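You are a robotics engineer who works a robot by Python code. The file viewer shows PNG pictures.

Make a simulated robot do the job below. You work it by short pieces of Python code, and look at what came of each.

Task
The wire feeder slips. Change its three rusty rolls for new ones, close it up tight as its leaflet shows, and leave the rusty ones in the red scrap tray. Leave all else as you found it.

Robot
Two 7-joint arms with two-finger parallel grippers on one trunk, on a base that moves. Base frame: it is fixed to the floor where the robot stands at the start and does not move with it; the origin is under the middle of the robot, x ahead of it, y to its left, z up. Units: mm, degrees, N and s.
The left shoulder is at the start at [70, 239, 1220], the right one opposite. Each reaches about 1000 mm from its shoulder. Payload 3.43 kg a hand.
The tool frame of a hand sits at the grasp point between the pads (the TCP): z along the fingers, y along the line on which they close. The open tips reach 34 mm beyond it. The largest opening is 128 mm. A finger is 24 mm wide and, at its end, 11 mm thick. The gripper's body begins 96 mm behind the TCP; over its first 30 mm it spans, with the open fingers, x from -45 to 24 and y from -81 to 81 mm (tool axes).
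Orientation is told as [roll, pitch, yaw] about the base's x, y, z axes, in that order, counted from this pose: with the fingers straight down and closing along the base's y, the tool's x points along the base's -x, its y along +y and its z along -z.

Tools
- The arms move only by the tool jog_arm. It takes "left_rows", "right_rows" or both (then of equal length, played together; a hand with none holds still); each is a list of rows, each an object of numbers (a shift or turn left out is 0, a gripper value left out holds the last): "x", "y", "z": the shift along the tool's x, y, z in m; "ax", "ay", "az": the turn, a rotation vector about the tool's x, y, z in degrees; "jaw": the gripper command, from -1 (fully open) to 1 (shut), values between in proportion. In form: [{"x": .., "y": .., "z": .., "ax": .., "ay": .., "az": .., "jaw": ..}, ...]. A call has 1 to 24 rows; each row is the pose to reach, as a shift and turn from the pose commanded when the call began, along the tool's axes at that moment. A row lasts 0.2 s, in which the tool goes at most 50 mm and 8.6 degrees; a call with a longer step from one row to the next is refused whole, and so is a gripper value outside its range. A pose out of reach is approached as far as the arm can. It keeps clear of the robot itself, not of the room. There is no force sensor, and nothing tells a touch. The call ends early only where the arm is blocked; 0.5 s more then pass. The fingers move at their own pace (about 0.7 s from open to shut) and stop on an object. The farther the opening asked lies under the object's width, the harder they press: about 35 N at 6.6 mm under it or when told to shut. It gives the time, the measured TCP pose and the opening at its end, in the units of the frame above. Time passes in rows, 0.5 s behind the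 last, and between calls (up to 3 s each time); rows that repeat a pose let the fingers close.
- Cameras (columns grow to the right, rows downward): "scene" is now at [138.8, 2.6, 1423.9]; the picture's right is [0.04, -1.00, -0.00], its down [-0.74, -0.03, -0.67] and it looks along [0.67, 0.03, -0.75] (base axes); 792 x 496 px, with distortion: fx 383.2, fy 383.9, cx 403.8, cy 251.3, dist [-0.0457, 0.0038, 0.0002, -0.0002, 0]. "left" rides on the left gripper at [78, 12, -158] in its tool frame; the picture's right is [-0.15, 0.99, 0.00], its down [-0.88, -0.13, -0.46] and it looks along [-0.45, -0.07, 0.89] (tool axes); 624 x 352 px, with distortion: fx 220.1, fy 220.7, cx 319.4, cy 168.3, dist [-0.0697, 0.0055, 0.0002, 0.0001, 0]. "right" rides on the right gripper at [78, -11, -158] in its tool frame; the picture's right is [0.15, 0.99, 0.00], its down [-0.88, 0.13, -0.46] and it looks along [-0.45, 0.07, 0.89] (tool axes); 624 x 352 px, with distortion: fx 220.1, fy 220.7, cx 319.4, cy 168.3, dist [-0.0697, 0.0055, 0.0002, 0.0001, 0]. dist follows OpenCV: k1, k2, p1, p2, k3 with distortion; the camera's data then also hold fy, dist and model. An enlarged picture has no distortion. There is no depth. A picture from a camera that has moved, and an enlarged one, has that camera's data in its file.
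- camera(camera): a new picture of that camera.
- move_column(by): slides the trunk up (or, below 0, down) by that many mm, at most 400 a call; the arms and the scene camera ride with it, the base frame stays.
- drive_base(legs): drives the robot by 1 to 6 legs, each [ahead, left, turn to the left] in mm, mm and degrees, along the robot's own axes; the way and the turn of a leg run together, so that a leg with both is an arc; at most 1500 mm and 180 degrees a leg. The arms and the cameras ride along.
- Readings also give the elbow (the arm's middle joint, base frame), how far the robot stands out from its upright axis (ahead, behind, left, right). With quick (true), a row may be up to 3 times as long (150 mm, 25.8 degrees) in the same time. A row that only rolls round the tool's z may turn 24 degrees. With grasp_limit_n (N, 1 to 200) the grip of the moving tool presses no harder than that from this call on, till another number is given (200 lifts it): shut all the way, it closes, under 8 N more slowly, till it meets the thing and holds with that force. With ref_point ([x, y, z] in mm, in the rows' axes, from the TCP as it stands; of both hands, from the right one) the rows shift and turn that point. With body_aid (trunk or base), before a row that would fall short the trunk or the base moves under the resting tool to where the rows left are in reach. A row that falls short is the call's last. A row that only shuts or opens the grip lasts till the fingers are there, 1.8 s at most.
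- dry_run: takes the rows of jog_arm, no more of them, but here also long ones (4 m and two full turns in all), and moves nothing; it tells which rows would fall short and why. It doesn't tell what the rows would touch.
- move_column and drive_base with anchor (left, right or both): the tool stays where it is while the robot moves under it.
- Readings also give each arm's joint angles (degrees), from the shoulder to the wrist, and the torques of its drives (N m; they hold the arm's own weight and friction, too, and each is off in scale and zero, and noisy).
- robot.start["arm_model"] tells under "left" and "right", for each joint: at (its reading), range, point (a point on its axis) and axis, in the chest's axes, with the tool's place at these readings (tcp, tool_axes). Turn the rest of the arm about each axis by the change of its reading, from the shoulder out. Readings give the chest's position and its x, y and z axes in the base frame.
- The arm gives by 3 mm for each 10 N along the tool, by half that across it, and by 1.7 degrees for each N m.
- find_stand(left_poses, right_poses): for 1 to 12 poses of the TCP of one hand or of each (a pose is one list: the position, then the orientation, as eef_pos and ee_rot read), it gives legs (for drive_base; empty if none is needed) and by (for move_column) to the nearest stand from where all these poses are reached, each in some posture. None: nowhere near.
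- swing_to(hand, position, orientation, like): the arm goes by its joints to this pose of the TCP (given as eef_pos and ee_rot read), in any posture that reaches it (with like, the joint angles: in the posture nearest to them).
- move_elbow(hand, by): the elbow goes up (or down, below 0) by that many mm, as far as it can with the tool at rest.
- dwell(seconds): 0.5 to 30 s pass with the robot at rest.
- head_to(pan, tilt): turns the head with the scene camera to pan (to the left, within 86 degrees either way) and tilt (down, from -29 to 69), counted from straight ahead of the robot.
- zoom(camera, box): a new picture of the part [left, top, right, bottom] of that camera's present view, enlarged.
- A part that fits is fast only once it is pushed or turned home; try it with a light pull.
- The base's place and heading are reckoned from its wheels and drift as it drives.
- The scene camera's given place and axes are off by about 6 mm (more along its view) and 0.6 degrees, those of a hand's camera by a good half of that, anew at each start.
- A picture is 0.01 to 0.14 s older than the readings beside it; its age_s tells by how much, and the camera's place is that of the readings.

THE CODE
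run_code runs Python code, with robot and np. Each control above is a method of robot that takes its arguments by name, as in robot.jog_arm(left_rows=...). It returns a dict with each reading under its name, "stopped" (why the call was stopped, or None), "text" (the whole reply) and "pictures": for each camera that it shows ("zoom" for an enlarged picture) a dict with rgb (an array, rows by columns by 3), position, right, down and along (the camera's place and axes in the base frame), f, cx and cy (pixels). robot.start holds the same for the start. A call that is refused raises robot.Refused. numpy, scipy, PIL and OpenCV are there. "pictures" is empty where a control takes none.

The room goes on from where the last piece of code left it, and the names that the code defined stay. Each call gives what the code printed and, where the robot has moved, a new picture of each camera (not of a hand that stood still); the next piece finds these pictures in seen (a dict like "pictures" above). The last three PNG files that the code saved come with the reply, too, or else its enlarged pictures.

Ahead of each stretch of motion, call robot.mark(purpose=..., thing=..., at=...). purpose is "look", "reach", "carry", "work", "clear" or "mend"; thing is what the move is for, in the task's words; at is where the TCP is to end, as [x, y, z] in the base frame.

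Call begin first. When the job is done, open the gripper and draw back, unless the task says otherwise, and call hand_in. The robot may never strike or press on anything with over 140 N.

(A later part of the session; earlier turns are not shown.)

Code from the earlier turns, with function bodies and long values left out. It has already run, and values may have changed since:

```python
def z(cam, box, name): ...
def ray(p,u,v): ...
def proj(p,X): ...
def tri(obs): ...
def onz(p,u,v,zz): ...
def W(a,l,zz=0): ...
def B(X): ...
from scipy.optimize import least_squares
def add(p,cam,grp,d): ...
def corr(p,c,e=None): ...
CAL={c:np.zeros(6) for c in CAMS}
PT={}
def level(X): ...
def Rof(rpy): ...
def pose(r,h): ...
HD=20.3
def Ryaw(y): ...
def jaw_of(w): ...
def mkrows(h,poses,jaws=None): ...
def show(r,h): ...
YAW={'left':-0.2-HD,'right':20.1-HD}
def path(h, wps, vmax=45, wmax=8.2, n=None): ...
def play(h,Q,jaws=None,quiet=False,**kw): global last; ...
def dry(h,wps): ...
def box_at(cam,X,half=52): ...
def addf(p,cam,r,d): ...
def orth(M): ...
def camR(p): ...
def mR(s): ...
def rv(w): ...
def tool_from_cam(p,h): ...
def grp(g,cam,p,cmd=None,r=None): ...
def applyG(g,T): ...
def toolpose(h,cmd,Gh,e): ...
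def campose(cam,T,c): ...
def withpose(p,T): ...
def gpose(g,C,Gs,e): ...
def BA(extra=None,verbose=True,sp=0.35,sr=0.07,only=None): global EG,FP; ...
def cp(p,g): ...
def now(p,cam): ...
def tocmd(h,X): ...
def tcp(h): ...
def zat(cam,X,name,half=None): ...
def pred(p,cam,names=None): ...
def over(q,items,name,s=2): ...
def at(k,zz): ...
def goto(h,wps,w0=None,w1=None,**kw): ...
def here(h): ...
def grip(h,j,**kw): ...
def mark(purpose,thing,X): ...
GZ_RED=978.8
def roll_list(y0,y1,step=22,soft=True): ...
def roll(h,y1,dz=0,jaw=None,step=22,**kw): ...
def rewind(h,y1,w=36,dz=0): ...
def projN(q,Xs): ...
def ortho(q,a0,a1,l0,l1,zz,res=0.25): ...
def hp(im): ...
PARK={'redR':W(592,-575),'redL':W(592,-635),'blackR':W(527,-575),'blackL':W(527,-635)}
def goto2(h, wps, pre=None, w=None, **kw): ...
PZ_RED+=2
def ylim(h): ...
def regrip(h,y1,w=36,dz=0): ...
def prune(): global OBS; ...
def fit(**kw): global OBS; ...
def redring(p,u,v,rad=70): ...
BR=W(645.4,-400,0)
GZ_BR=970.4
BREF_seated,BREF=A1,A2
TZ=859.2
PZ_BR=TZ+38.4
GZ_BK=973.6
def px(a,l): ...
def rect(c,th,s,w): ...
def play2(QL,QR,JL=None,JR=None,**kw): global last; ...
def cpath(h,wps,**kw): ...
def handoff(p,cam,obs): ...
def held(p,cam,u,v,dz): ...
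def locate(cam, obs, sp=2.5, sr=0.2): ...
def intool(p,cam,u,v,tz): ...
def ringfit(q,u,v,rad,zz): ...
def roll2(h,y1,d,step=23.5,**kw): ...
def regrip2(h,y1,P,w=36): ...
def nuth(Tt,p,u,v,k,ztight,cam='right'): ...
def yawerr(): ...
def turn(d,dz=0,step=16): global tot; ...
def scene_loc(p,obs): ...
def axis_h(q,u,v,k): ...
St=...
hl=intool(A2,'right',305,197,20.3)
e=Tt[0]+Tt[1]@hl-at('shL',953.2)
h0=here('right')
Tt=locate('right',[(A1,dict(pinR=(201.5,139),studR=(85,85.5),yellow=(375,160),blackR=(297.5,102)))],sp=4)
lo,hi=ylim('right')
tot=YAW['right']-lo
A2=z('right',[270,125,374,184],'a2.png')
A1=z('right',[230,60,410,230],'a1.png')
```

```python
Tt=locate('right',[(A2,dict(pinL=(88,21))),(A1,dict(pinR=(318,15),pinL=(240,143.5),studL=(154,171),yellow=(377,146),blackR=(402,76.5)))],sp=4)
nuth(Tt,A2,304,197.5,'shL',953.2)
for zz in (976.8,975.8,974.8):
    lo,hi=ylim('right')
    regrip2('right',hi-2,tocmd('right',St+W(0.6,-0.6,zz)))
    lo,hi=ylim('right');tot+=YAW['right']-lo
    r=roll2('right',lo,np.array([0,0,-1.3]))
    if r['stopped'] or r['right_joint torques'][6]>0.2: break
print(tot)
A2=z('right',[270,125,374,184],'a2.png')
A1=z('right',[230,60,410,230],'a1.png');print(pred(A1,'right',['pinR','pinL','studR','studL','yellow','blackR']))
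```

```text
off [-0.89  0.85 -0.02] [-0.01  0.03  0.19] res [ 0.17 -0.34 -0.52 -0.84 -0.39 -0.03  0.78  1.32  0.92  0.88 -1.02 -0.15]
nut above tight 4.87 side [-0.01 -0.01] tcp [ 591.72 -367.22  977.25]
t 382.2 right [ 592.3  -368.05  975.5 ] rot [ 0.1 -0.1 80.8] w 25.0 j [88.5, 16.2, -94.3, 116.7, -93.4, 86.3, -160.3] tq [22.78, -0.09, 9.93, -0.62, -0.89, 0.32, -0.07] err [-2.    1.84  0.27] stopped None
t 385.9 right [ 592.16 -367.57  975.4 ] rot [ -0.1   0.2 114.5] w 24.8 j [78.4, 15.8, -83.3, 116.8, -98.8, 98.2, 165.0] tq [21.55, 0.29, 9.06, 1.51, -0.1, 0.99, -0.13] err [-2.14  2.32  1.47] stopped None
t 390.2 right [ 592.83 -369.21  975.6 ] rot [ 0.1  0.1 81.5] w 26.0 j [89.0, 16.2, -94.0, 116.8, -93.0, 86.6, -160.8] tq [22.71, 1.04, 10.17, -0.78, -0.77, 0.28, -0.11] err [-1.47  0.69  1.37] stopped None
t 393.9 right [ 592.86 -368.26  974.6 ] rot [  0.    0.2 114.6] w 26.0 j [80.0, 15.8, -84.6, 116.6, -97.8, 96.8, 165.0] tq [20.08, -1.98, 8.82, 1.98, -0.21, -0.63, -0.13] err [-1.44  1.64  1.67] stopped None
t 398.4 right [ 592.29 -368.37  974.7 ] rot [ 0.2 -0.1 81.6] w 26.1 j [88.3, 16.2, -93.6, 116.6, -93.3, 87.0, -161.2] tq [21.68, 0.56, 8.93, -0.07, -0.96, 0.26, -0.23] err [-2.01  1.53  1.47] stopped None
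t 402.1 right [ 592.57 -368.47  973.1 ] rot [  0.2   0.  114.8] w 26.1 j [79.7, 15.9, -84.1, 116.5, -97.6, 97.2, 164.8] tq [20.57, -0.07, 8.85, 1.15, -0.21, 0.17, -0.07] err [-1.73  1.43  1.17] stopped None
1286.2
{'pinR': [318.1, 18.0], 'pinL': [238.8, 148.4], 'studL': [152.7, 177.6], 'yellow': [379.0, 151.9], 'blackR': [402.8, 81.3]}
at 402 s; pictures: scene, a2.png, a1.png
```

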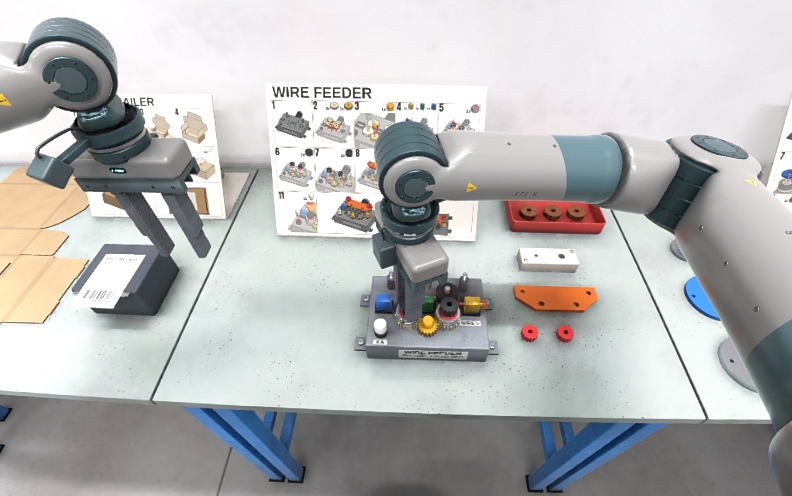

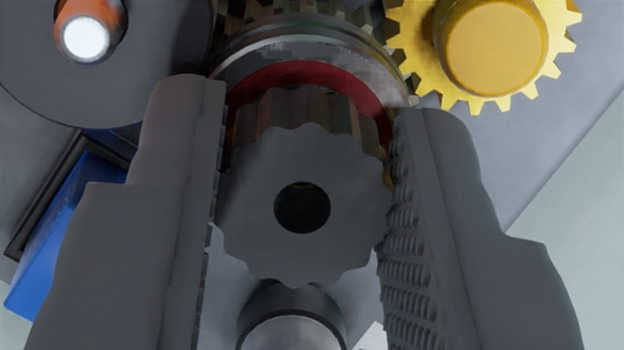

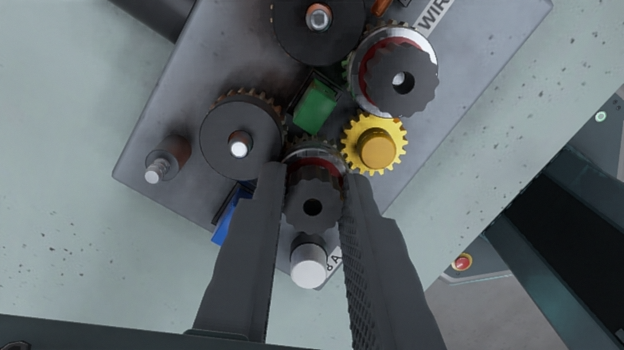

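```python
Tt=locate('right',[(A2,dict(pinL=(85,39.5))),(A1,dict(pinR=(319,19),pinL=(239,149.5),studL=(152,177),yellow=(378,152.5),blackR=(403.5,82.5)))],sp=4)
nuth(Tt,A2,302,208,'shL',953.2)
def tighten(first,P):
    lo,hi=ylim('right');regrip2('right',hi-2,tocmd('right',P))
    r=turn(first,-0.6,22)
    while r['right_joint torques'][6]<0.15 and not r['stopped'] and r['right_joint angles'][6]<122:
        r=turn(40,-0.12,20)
    if r['right_joint torques'][6]<0.15: return False
    peak=r['right_joint torques'][6];n=0
    while not r['stopped'] and r['right_joint angles'][6]<155 and n<7:
        r=turn(11);t=r['right_joint torques'][6];n+=1
        if (t<peak-0.08 and n>1) or t>1.3: return True
        peak=max(peak,t)
    return None
res=tighten(180,St+W(0.5,-0.5,974.2));print(res)
A2=z('right',[270,125,374,184],'a2.png')
```

```text
off [ 0.15 -0.33 -0.68] [-0.02  0.01  0.1 ] res [ 0.19 -0.94 -0.75  0.06 -0.4   0.07  0.22  1.64  1.04  0.73 -0.44  0.24]
nut above tight 0.78 side [0.22 0.15] tcp [ 592.56 -368.56  972.82]
t 406.5 right [ 591.15 -367.41  972.8 ] rot [-0.3  0.  81.3] w 25.1 j [88.9, 16.0, -94.5, 116.8, -93.5, 86.2, -160.3] tq [22.7, -0.08, 9.31, 0.4, -0.24, 0.43, -0.16] err [-3.05  2.38  0.17] stopped None
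tot 1466 yaw -98.8 yawerr -0.2 tq7 -0.1 w 25.1 j7 19.3 None
tot 1506 yaw -138.8 yawerr -0.1 tq7 -0.03 w 25.1 j7 59.1 None
tot 1546 yaw -178.8 yawerr 0.8 tq7 0.21 w 25.1 j7 98.2 None
tot 1557 yaw -189.8 yawerr 1.2 tq7 0.52 w 25.5 j7 108.7 None
tot 1568 yaw -200.8 yawerr 0.8 tq7 0.34 w 26.2 j7 119.9 None
True
at 413 s; pictures: scene, right, a2.png
```

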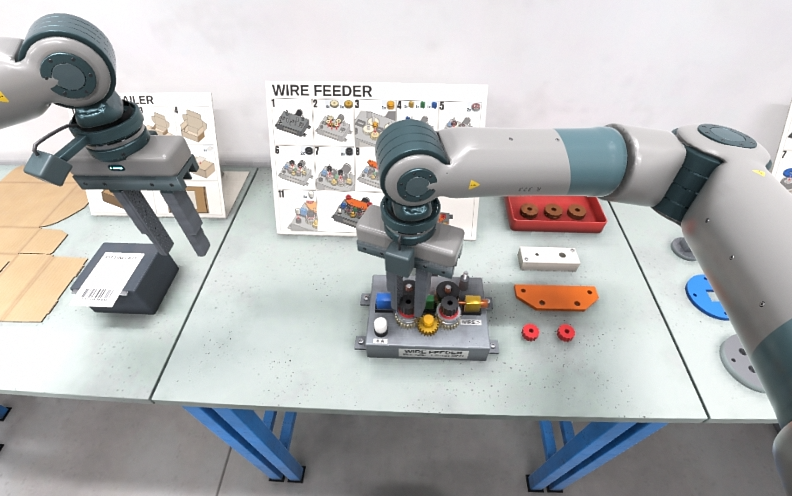

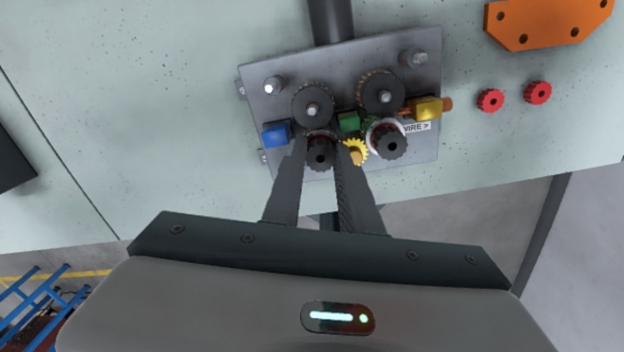

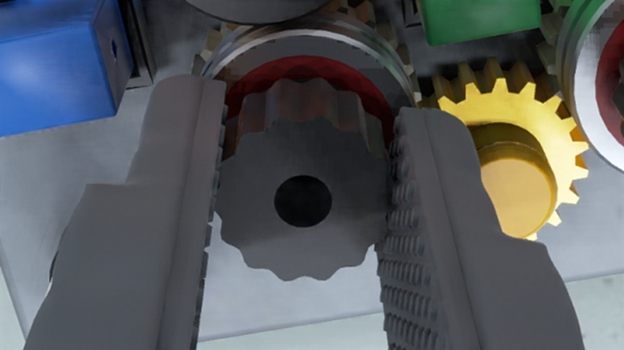

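```python
r=turn(24,0,12)
r=turn(8)
r=turn(6)
A2=z('right',[270,125,374,184],'a2.png')
```

```text
tot 1592 yaw -224.8 yawerr 0.8 tq7 0.31 w 24.5 j7 144.0 None
tot 1600 yaw -232.8 yawerr 1.4 tq7 0.53 w 24.5 j7 151.4 None
tot 1606 yaw -238.8 yawerr 1.8 tq7 0.63 w 24.5 j7 156.9 None
at 415 s; pictures: scene, right, a2.png
```

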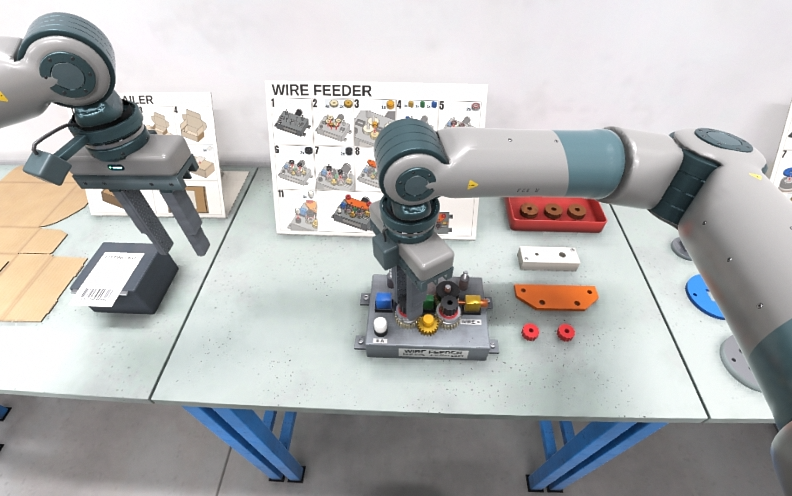

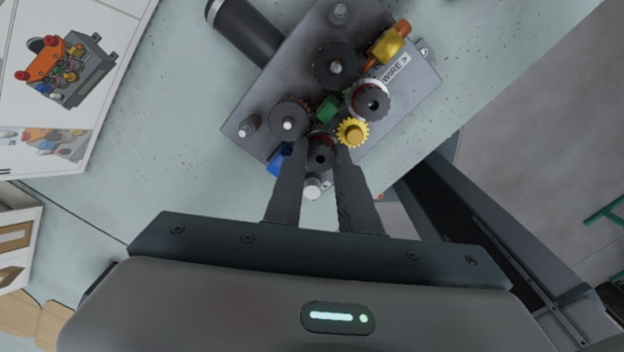

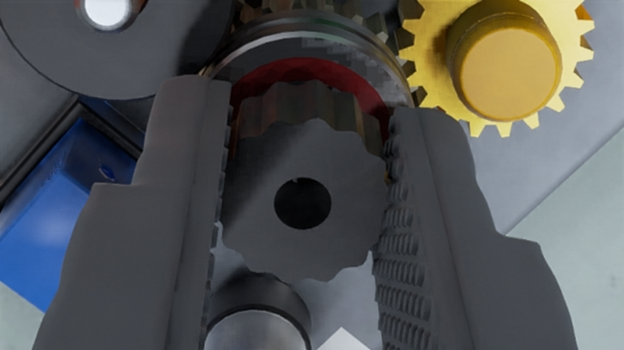

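```python
r=turn(5)
mark('clear','left black nut',St+[0,0,1005])
grip('right',jaw_of(37))
T=PARK['bridge']
mark('reach','orange bridge',T+[0,0,PZ_BR])
p=tcp('right');y=YAW['right']
wp=[(p+[0,0,10],y+2),(p+[0,0,34]+W(2,-4),y+16),(W(635,-530,1012),-160),(T+W(-4,15,972),-108),(T+[0,0,945],-93),(T+[0,0,918],-90.6)]
Q=cpath('right',wp,vmax=25);print(len(Q))
play('right',Q,[jaw_of(w) for w in np.interp(np.arange(len(Q)),[4,12],[37,64])])
A1=z('right',[245,55,400,230],'a1.png')
S10=z('scene',[362,255,494,338],'s10.png')
```

```text
tot 1611 yaw -243.8 yawerr 1.4 tq7 0.61 w 24.9 j7 162.3 None
t 416.5 right [ 593.18 -369.12  971.4 ] rot [  0.1   0.1 116.1] w 36.7 j [80.6, 15.9, -84.6, 116.7, -97.0, 96.6, 163.7] tq [21.68, -1.27, 9.78, 1.25, 0.01, 0.21, -0.11] err [-1.02  0.67 -0.39] stopped None
21
t 421.4 right [ 666.81 -640.2   917.4 ] rot [ -0.1  -0.1 -90.8] w 63.9 j [77.3, 50.6, -86.7, 114.7, -100.2, 87.4, -25.3] tq [19.39, 3.1, 9.64, 1.61, -0.14, 0.12, -0.11] err [-2.89  1.63  0.44] stopped None
at 421 s; pictures: scene, right, a1.png, s10.png
```

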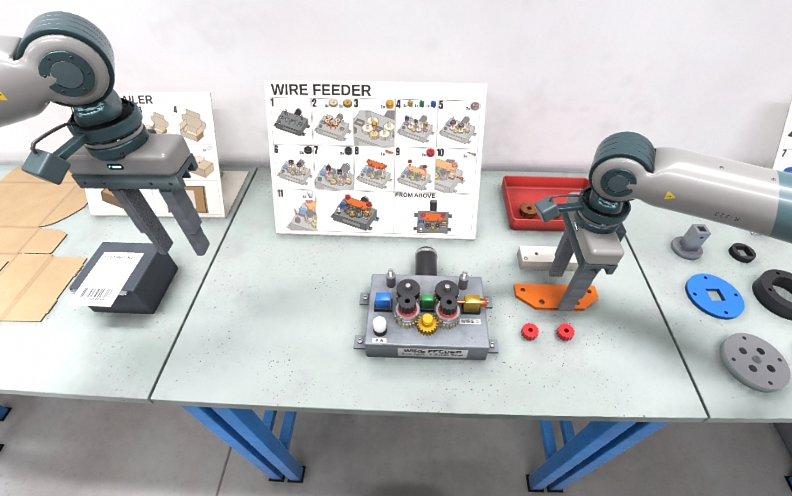

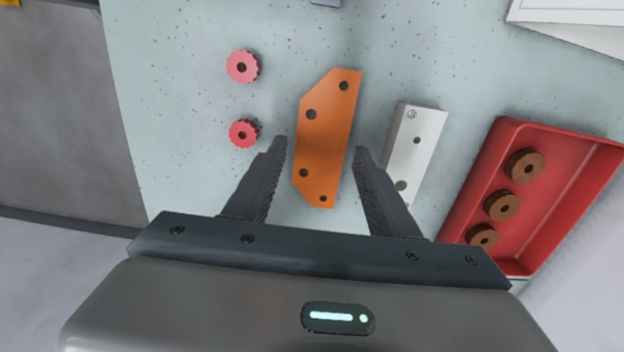

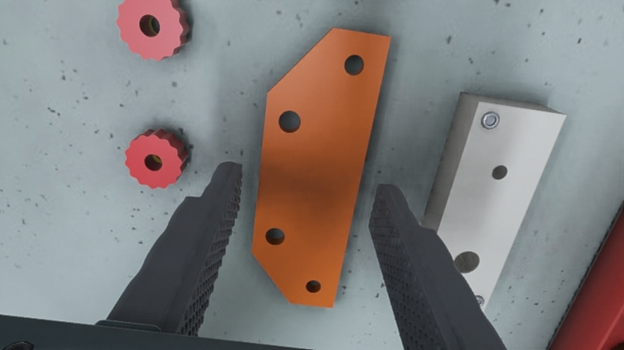

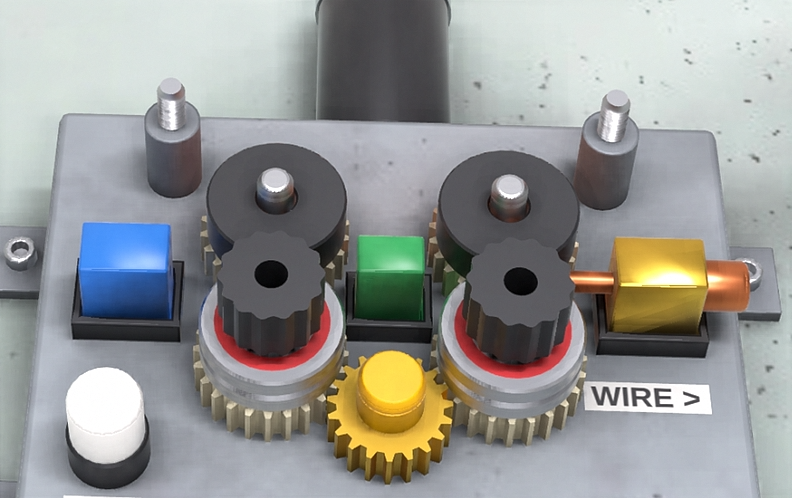

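```python
q=scene_loc(S10,dict(pinR=(510.5,186),pinL=(275,179),studR=(617,97),yellow=(392,378),footBL=(20,247),white=(106,396)))
print('black above first height',axis_h(q,521,281,'blackR'),axis_h(q,271,274,'blackL'))
BM={'sL':at('redL',939.7),'pL':at('pinL',939.7),'pR':at('pinR',939.7),'sR':np.r_[(PT['redR'][:2]+PT['studR'][:2])/2,939.7]}
BC=np.mean(list(BM.values()),0)
def bridge_in_tool(obs):
    # pose of the tool that would put the held bridge on its seat
    def T(x): return BC+x[:3],Ryaw(x[3])
    def res(x):
        c=campose('right',T(x),CAL['right']);return np.concatenate([proj(withpose(p,c),BM[k])-uv for p,d in obs for k,uv in d.items()])
    s=least_squares(res,[0,0,30,-90])
    with np.printoptions(precision=2,suppress=True): print('tool for seat',B(BC+s.x[:3]),'yaw',round(s.x[3],2),'res',s.fun)
    return BC+s.x[:3],s.x[3]
pr,yr=bridge_in_tool([(BREF,dict(sL=(358,69.5),pL=(287,130),pR=(271,253.5),sR=(311.5,306)))])
pn,yn=bridge_in_tool([(A1,dict(sL=(354.5,65),pL=(290,121),pR=(275,236.5),sR=(313.5,286.5)))])
```

```text
res [-0.5 -0.7  0.8 -0.6  0.1  0.7  0.1 -0.7  0.3  0.2 -0.8  1.1]
black above first height -0.12 -0.48
tool for seat [ 645.68 -399.21  970.93] yaw -90.38 res [ 0.11 -0.38  0.03  0.75 -0.26 -0.45  0.1   0.06]
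tool for seat [ 644.78 -398.86  990.25] yaw -90.71 res [ 0.12 -0.44 -0.07  0.71  0.14 -0.24 -0.23 -0.04]
at 421 s; pictures: none, as the robot has not moved
```

```python
h0=here('right');d=np.r_[W(0.7,-0.8,-19.9),0.3]
play('right',[h0+d*f for f in (0.35,0.8,1.0)])
r=grip('right',1.0)
if 48<r['right_grip_width']<54:
    mark('carry','orange bridge',BR+[0,0,GZ_BR])
    p=tcp('right');y=YAW['right']
    wp=[(p+[0,0,14],y),(p+W(-2,12,80),y),(W(660,-560,1016),y),(BR+W(2,-25,1020),-90.5),(BR+[0,0,1005],-90.5),(BR+[0,0,993],-90.5)]
    goto('right',wp,vmax=30)
    A1=z('right',[245,55,400,230],'a1.png');print(pred(A1,'right',['blackL','yellow','white','studL','studR']))
    A2=z('right',[230,10,390,140],'a2.png');print(pred(A2,'right',['blackL','yellow','white','footBL','footFL','blueBL','blueFL']))
    A3=z('scene',[362,235,494,318],'a3.png')
```

```text
t 422.6 right [ 668.05 -640.02  896.3 ] rot [ -0.2  -0.1 -90.4] w 63.9 j [75.4, 50.2, -87.5, 113.6, -102.1, 85.8, -26.2] tq [18.95, 2.13, 9.37, 2.2, -0.12, 0.1, -0.06] err [-2.35  2.61 -0.76] stopped None
t 423.6 right [ 668.22 -640.41  896.3 ] rot [ -0.2  -0.1 -90.4] w 51.4 j [75.4, 50.3, -87.4, 113.6, -102.2, 85.8, -26.3] tq [19.59, 2.07, 9.72, 2.38, -0.19, 0.03, -0.21] err [-2.17  2.23 -0.76] stopped None
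t 426.8 right [ 646.91 -399.98  992.9 ] rot [ -0.1  -0.1 -90.4] w 51.4 j [84.9, 20.4, -85.1, 110.9, -93.7, 94.6, 0.3] tq [23.25, -0.75, 9.87, 1.4, -0.13, 0.02, -0.07] err [-0.31  1.73  1.32] stopped None
{'blackL': [202.2, 111.4], 'yellow': [177.5, 158.0], 'white': [156.8, 0.0], 'studL': [355.1, 63.0], 'studR': [312.0, 289.7]}
Traceback (most recent call last):
  File "code110", line 11, in <module>
    A2=z('right',[230,10,390,140],'a2.png');print(pred(A2,'right',['blackL','yellow','white','footBL','footFL','blueBL','blueFL']))
                                                  ~~~~^^^^^^^^^^^^^^^^^^^^^^^^^^^^^^^^^^^^^^^^^^^^^^^^^^^^^^^^^^^^^^^^^^^^^^^^^^^^
  File "code17", line 17, in pred
    uv=proj(q,PT[k])
              ~~^^^
KeyError: 'footFL'
at 427 s; pictures: scene, right, a1.png, a2.png
```

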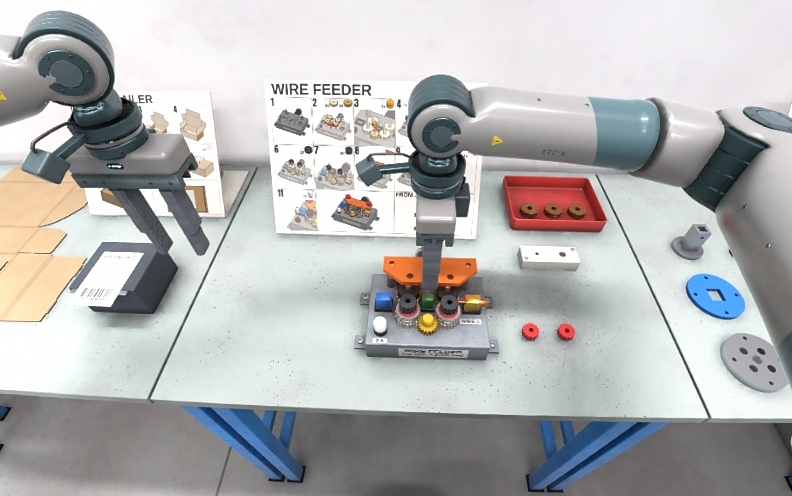

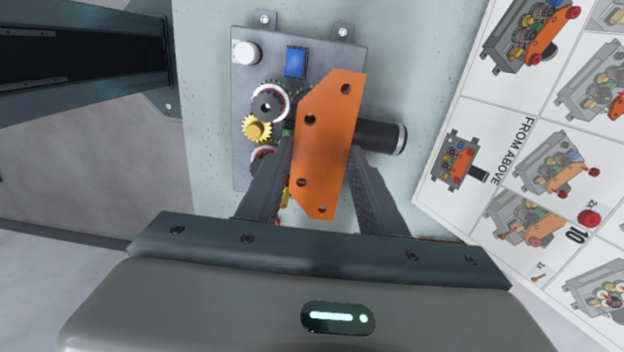

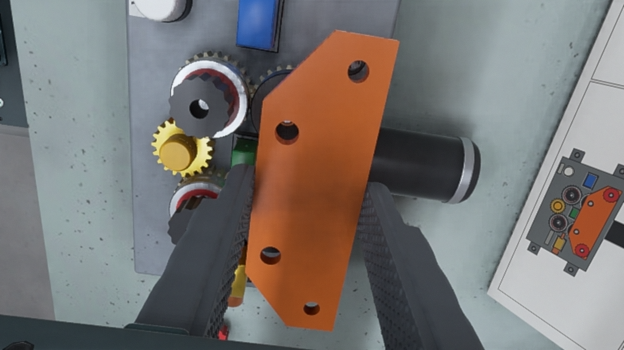

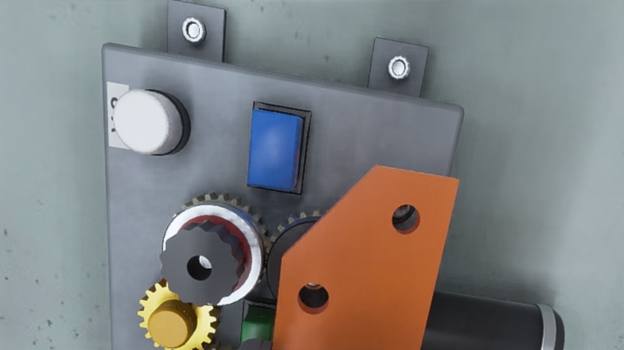

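```python
B1=z('right',[285,62,389,135],'b1.png');B2=z('right',[265,165,369,225],'b2.png');B3=z('right',[225,85,329,144],'b3.png')
print(pred(B3,'right',['blackL','yellow','white']))
```

```text
{'blackL': [258.5, 147.5], 'yellow': [186.0, 284.8]}
at 427 s; pictures: b1.png, b2.png, b3.png
```

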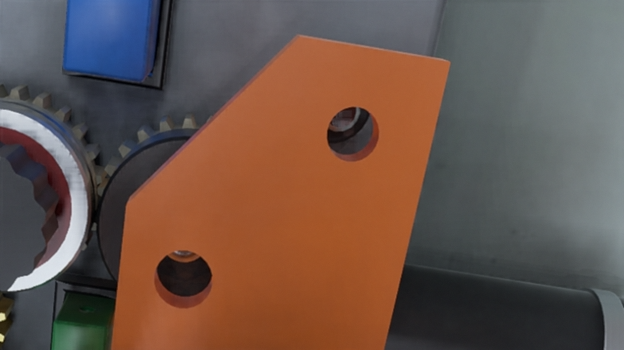

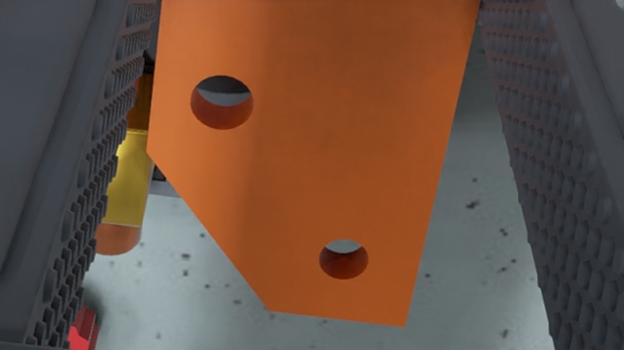

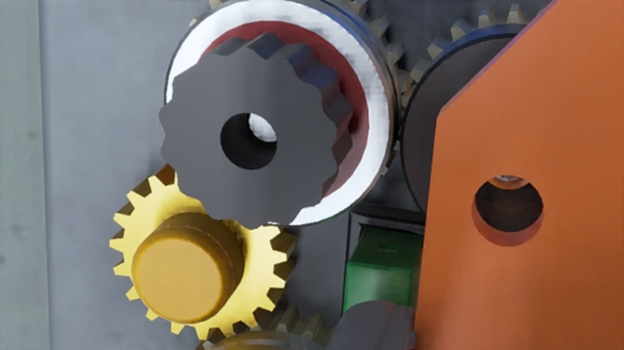

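```python
Tt=locate('right',[(B3,dict(blackL=(248.5,141.5),yellow=(177.5,279))),(A2,dict(white=(142,121.5),footBL=(399,67),blackL=(199,268)))],sp=4)
ps,ys=bridge_in_tool([(B1,dict(sL=(353,134),pL=(184,279))),(B2,dict(pR=(221.5,102.5),sR=(343.5,259.5)))])
yaw_now=np.degrees(np.arctan2(-Tt[1][1,0],-Tt[1][0,0]))-HD
with np.printoptions(precision=2,suppress=True): print(B(Tt[0]),yaw_now,'need',B(ps-Tt[0]),ys-yaw_now)
```

```text
off [ 1.36 -0.89 -0.45] [-0.1  -0.08  0.01] res [ 0.46 -0.83 -0.01  0.14 -2.    1.06  0.92  0.84  0.28 -0.14]
tool for seat [ 645.64 -398.58  969.22] yaw -90.3 res [ 0.42 -0.54 -0.51  1.04  0.27 -0.42 -0.22 -0.01]
[ 646.76 -400.89  992.55] -90.41889275851321 need [ -1.12   2.31 -23.33] 0.11474619671874109
at 427 s; pictures: none, as the robot has not moved
```

```python
base=here('right')+np.r_[W(-0.9,1.8,-23.0),0.1]
play('right',[base+[0,0,d,0] for d in (21,17.5,14.5,11)])
B1=z('right',[285,62,389,135],'b1.png');B2=z('right',[265,165,369,225],'b2.png');B3=z('right',[225,85,329,144],'b3.png')
```

```text
t 428.1 right [ 644.28 -398.15  979.7 ] rot [  0.   -0.1 -90.3] w 51.4 j [83.9, 20.1, -85.8, 110.9, -95.0, 94.0, 0.6] tq [22.25, -0.71, 9.38, 1.19, 0.05, 0.07, -0.25] err [-2.04  1.75  0.12] stopped None
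at 428 s; pictures: scene, right, b1.png, b2.png, b3.png
```

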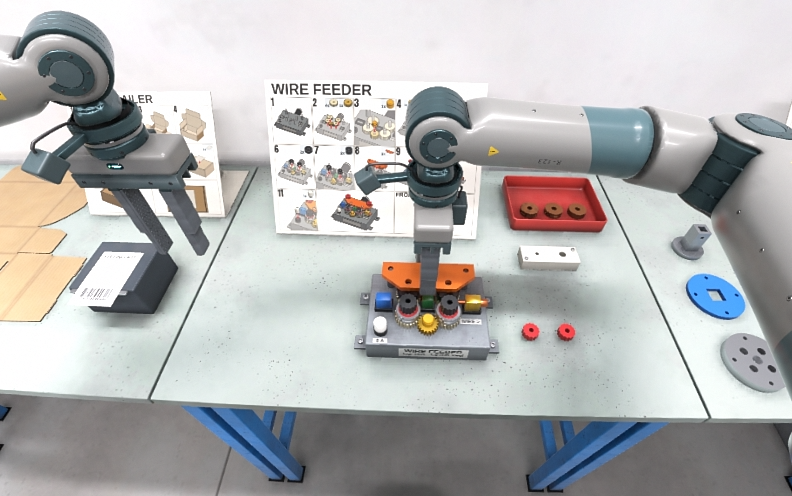

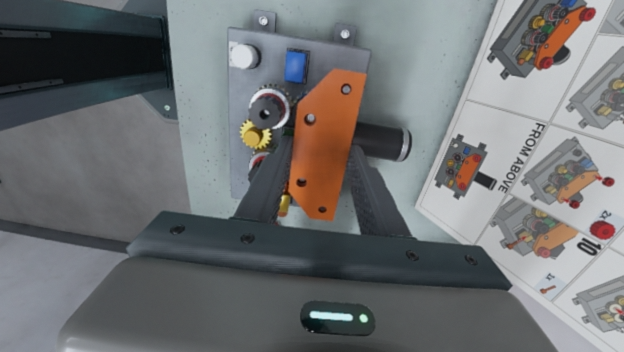

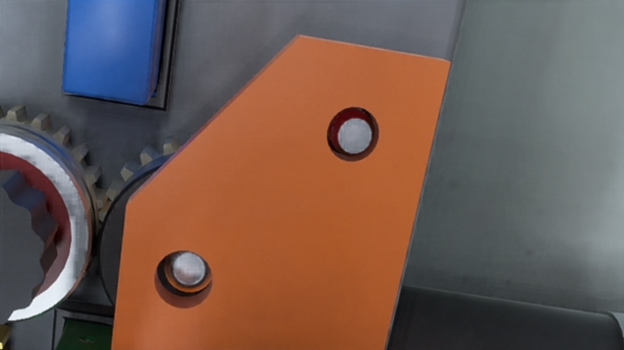

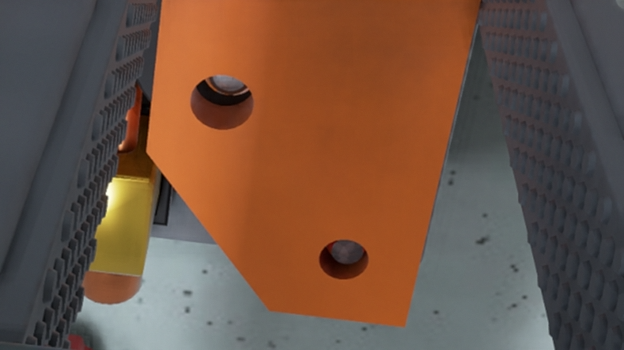

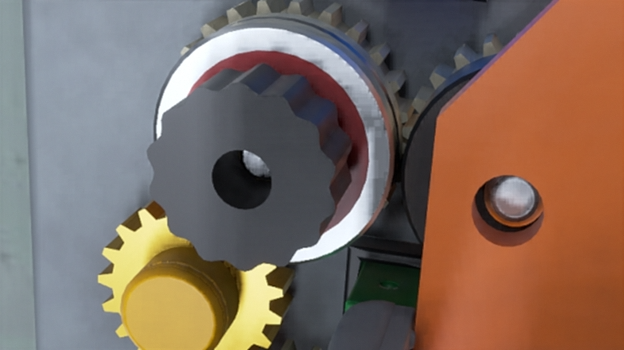

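```python
base=base+np.r_[W(0.55,-0.4),0]
play('right',[base+[0,0,d,0] for d in (9.5,6.5,3.5,1,-0.8)])
B1=z('right',[245,55,400,230],'b1.png')
A3=z('scene',[362,245,494,328],'a3.png')
```

```text
t 429.4 right [ 646.15 -399.16  969.5 ] rot [ -0.1  -0.1 -90.3] w 51.4 j [83.0, 20.2, -86.4, 110.7, -96.0, 93.4, 0.2] tq [21.87, -0.24, 9.53, 1.98, 0.2, 0.09, -0.09] err [-0.72  1.14  1.72] stopped None
at 429 s; pictures: scene, right, b1.png, a3.png
```

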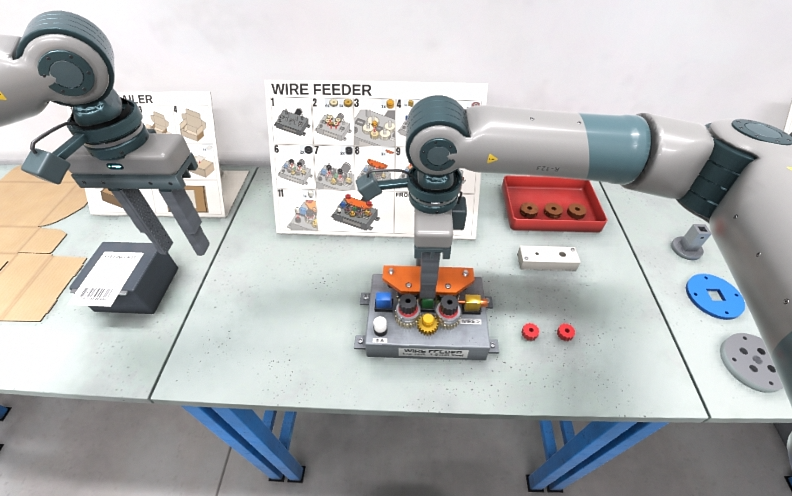

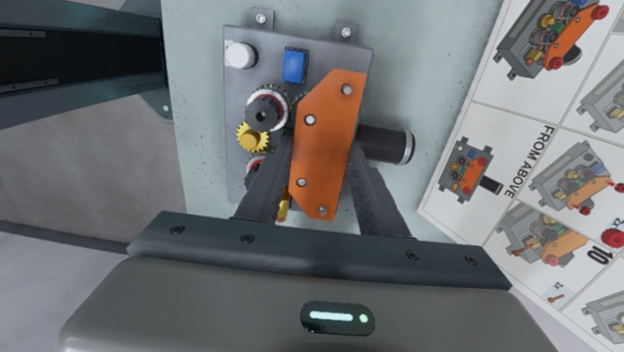

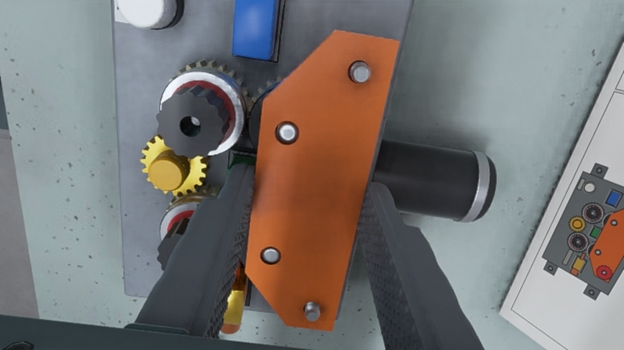

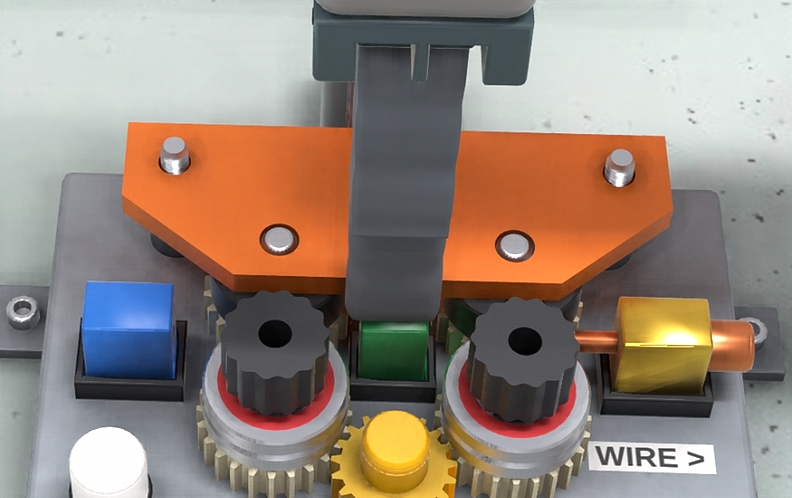

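```python
mark('clear','orange bridge',BR+[0,0,1005])
play('right',[base+[0,0,-1.6,0],base+[0,0,0,0]],[1.0,jaw_of(60)])
T=PARK['redR']
mark('reach','right red nut',T+[0,0,PZ_RED])
p=tcp('right');y=YAW['right']
wp=[(p+[0,0,10],y),(p+[0,0,38]+W(-2,-6),y+6),(W(610,-520,1008),-50),(T+W(2,10,970),-24),(T+[0,0,945],-13),(T+[0,0,924],-12)]
Q=cpath('right',wp,vmax=25);print(len(Q))
play('right',Q,[jaw_of(w) for w in np.interp(np.arange(len(Q)),[3,9],[60,39])])
A1=zat('right',T+[0,0,TZ+16.5],'a1.png');print(proj(now(A1,'right'),T+[0,0,TZ+16.5]))
S11=z('scene',[362,245,494,328],'s11.png')
```

```text
t 430.2 right [ 646.43 -399.27  970.  ] rot [ -0.2  -0.1 -90.3] w 60.3 j [83.0, 20.2, -86.3, 110.4, -95.7, 93.5, 0.0] tq [20.78, -1.14, 7.69, 1.79, 0.2, 0.08, -0.06] err [-0.44  1.04  1.42] stopped None
13
t 433.5 right [ 591.73 -575.11  923.8 ] rot [  0.    0.  -12.2] w 39.4 j [78.3, 46.2, -89.6, 128.3, -101.5, 88.6, -85.7] tq [18.32, 1.43, 8.79, 2.11, -0.16, 0.12, -0.08] err [-2.03  1.63  1.09] stopped None
[314.1 177.7]
at 434 s; pictures: scene, right, a1.png, s11.png
```

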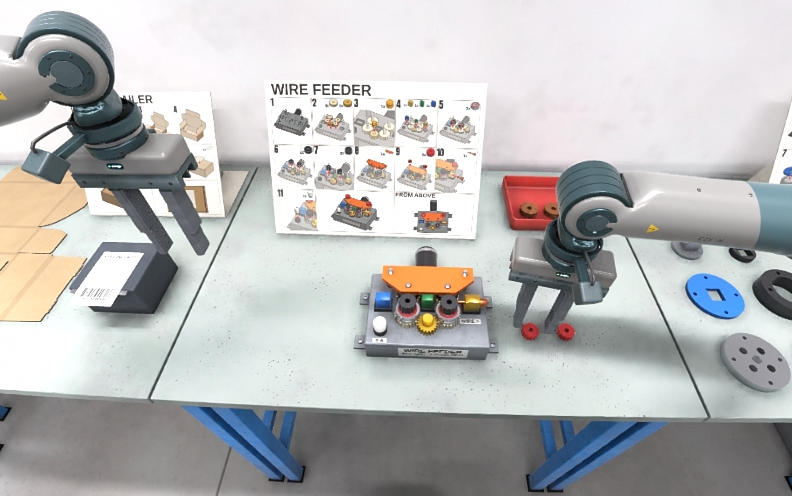

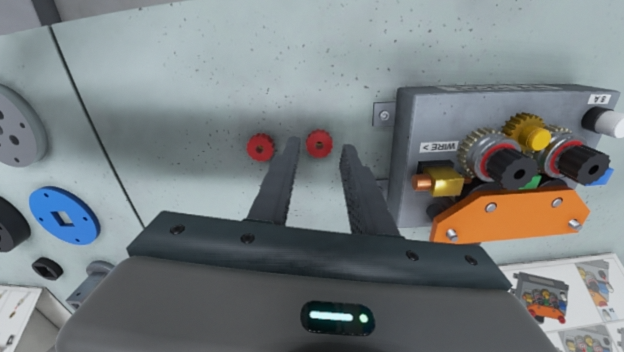

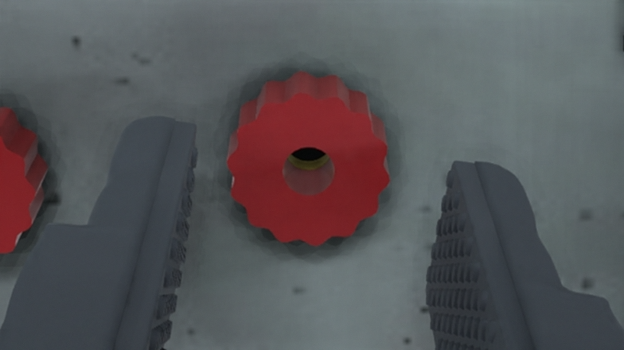

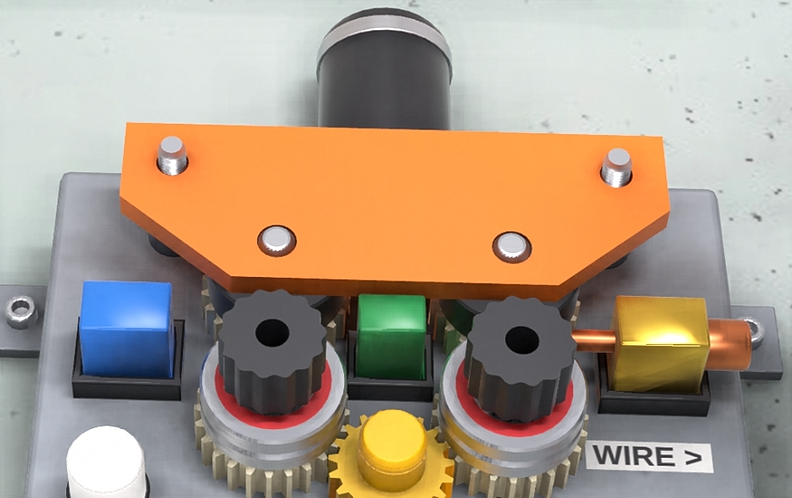

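```python
Xn=onz(now(A1,'right'),308.5,171,TZ+16.7);print(B(Xn))
Nn=np.r_[Xn[:2],0]
goto('right',[(Nn+[0,0,898.3],-12)],n=3)
r=grip('right',1.0)
if 22<r['right_grip_width']<29:
    St=np.r_[(PT['redR'][:2]+PT['studR'][:2])/2,0]
    mark('carry','right red nut',St+[0,0,GZ_RED])
    wp=[(Nn+[0,0,918],-11),(Nn+W(8,10,990),10),(W(635,-505,1018),40),(St+W(-3,-8,1010),58),(St+[0,0,1000],62),(St+[0,0,992.5],62)]
    goto('right',wp,vmax=30)
    A2=z('right',[270,125,374,184],'a2.png')
    A1=z('right',[270,70,450,240],'a1.png');print(pred(A1,'right',['pinR','pinL','studL','footBR','yellow','blackR','blackL']))
```

```text
[ 590.6 -575.9  875.9]
t 434.6 right [ 591.28 -575.16  897.7 ] rot [  0.    0.  -12.2] w 39.4 j [75.8, 46.2, -90.8, 127.5, -104.8, 87.1, -86.2] tq [17.6, 2.33, 8.21, 2.4, -0.14, 0.05, -0.19] err [-1.16  2.48  0.69] stopped None
t 435.2 right [ 591.19 -575.13  897.6 ] rot [  0.1   0.1 -11.6] w 26.1 j [75.8, 46.2, -90.9, 127.5, -104.7, 87.1, -86.7] tq [19.09, 1.72, 8.92, 2.11, 0.03, 0.21, -0.19] err [-1.26  2.52  0.59] stopped None
t 438.0 right [ 657.37 -461.64  992.3 ] rot [ 0.  -0.1 61.9] w 26.1 j [86.4, 28.6, -86.6, 113.5, -92.4, 92.8, -157.4] tq [22.0, -0.86, 9.71, 0.0, -0.15, 0.05, -0.24] err [-1.35  2.44  1.11] stopped None
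{'pinR': [292.3, 192.0], 'pinL': [319.9, 282.6], 'studL': [293.1, 337.9], 'footBR': [205.1, 44.1], 'yellow': [400.8, 204.2], 'blackR': [373.2, 180.0], 'blackL': [394.0, 278.6]}
at 438 s; pictures: scene, right, a2.png, a1.png
```

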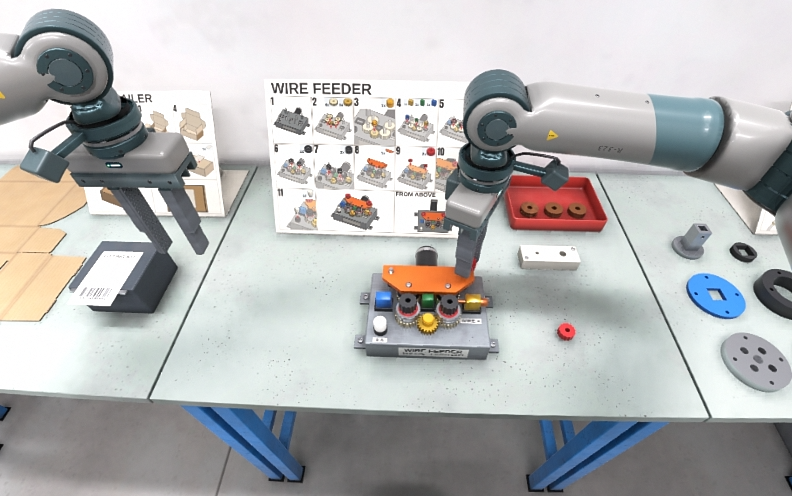

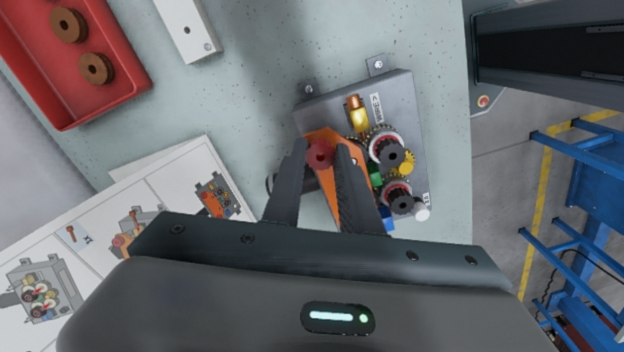

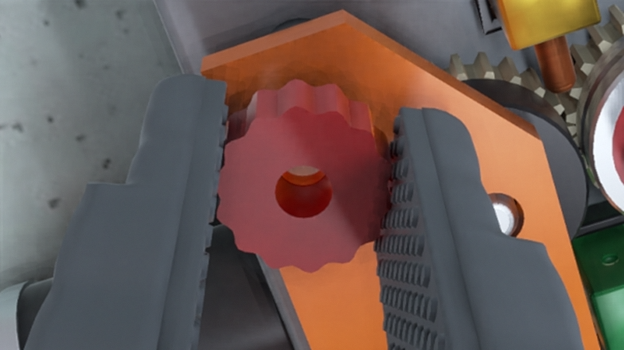

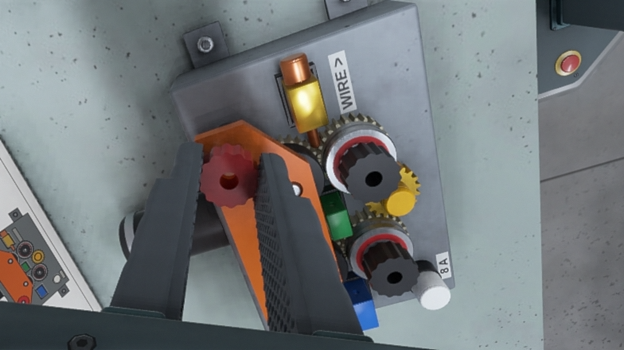

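```python
Tt=locate('right',[(A1,dict(footBR=(205,44.5),yellow=(401,203.5),blackR=(374,179),blackL=(395,277.5),white=(435.5,298))),(A2,dict(pinR=(495,218)))],sp=4)
hl=intool(A2,'right',303.5,192,22.4)
e=Tt[0]+Tt[1]@hl-(St+[0,0,956.4])
with np.printoptions(precision=2,suppress=True): print(hl,'nut-tight',B(e),B(Tt[0]))
base=here('right')+np.r_[-0.75*e[0],-0.75*e[1],-e[2],0]
play('right',[base+[0,0,d,0] for d in (11,8.5,6,3.3)])
A2=z('right',[270,125,374,184],'a2.png')
A1=z('right',[270,70,450,240],'a1.png')
```

```text
off [0.9  0.27 1.2 ] [-0.12  0.04  0.03] res [ 1.31 -1.24  0.4  -0.85  0.02 -0.78 -0.37 -0.73  0.36 -0.39 -0.51  1.27]
[-0.08  0.08 22.4 ] nut-tight [ 0.78  0.38 14.9 ] [ 657.87 -462.09  993.7 ]
t 439.1 right [ 658.08 -461.16  984.9 ] rot [ 0.  -0.1 61.9] w 26.1 j [85.6, 28.6, -87.1, 113.3, -93.4, 92.2, -157.5] tq [19.36, 0.25, 7.86, 0.88, 0.07, 0.15, -0.19] err [-0.05  3.21  5.3 ] stopped None
at 439 s; pictures: scene, right, a2.png, a1.png
```

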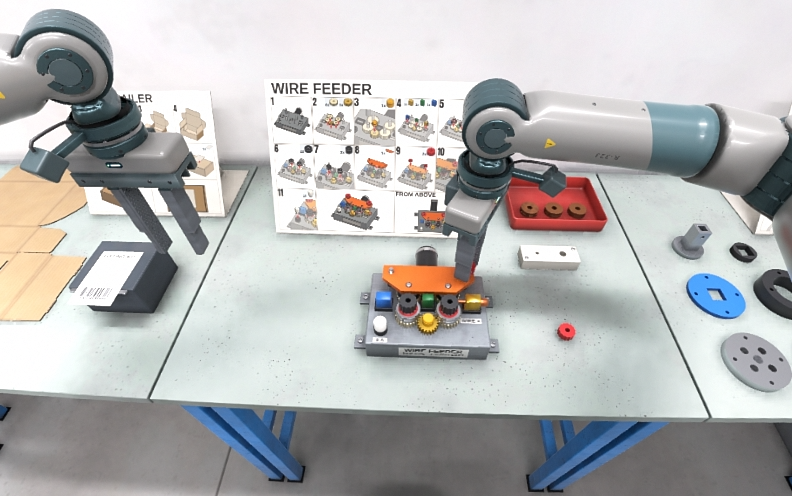

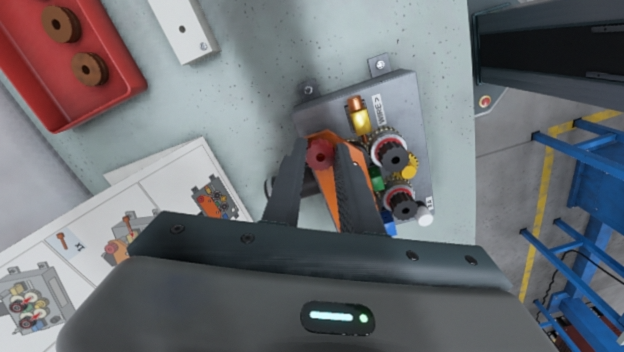

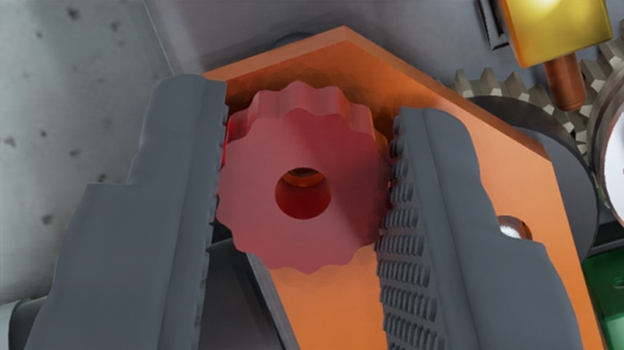

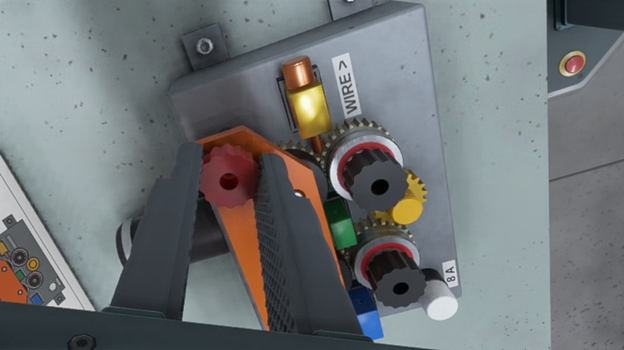

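```python
Tt=locate('right',[(A1,dict(footBR=(204.5,46),yellow=(407,211),blackR=(380,187),blackL=(400.5,288),white=(441,308.5)))],sp=4)
hl=intool(A2,'right',303,193.5,22.0)
e=Tt[0]+Tt[1]@hl-(St+[0,0,956.4])
with np.printoptions(precision=2,suppress=True): print(hl,'nut-tight',B(e),B(Tt[0]))
if np.hypot(e[0],e[1])<1.3 and e[2]<7.5:
    mark('work','right red nut',St+[0,0,GZ_RED])
    lo,hi=ylim('right');tot=YAW['right']-lo
    roll2('right',lo,np.r_[-0.4*e[:2],-0.3])
    print(tot)
    A2=z('right',[270,125,374,184],'a2.png')
    A1=z('right',[270,70,450,240],'a1.png');print(pred(A1,'right',['pinR','pinL','studL','footBR','yellow','blackR','blackL','white']))
```

```text
off [1.01 0.38 2.66] [-0.01  0.08  0.02] res [ 0.31 -0.35  0.03  0.23 -0.63  0.17 -0.44  0.21  0.92 -0.27]
[-0.17  0.02 22.  ] nut-tight [0.38 0.3  5.16] [ 657.37 -462.25  983.56]
t 442.7 right [ 657.51 -461.26  982.2 ] rot [ 0.   0.  98.8] w 26.1 j [77.6, 27.7, -76.9, 113.4, -97.6, 100.8, 164.8] tq [19.81, 0.82, 7.56, 1.56, 0.35, 0.79, -0.04] err [-0.48  3.22  2.9 ] stopped None
323.5
{'pinR': [256.5, 229.9], 'pinL': [220.8, 318.1], 'footBR': [254.0, 48.0], 'yellow': [326.7, 290.8], 'blackR': [330.6, 262.9], 'blackL': [286.2, 349.9]}
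at 443 s; pictures: scene, right, a2.png, a1.png
```

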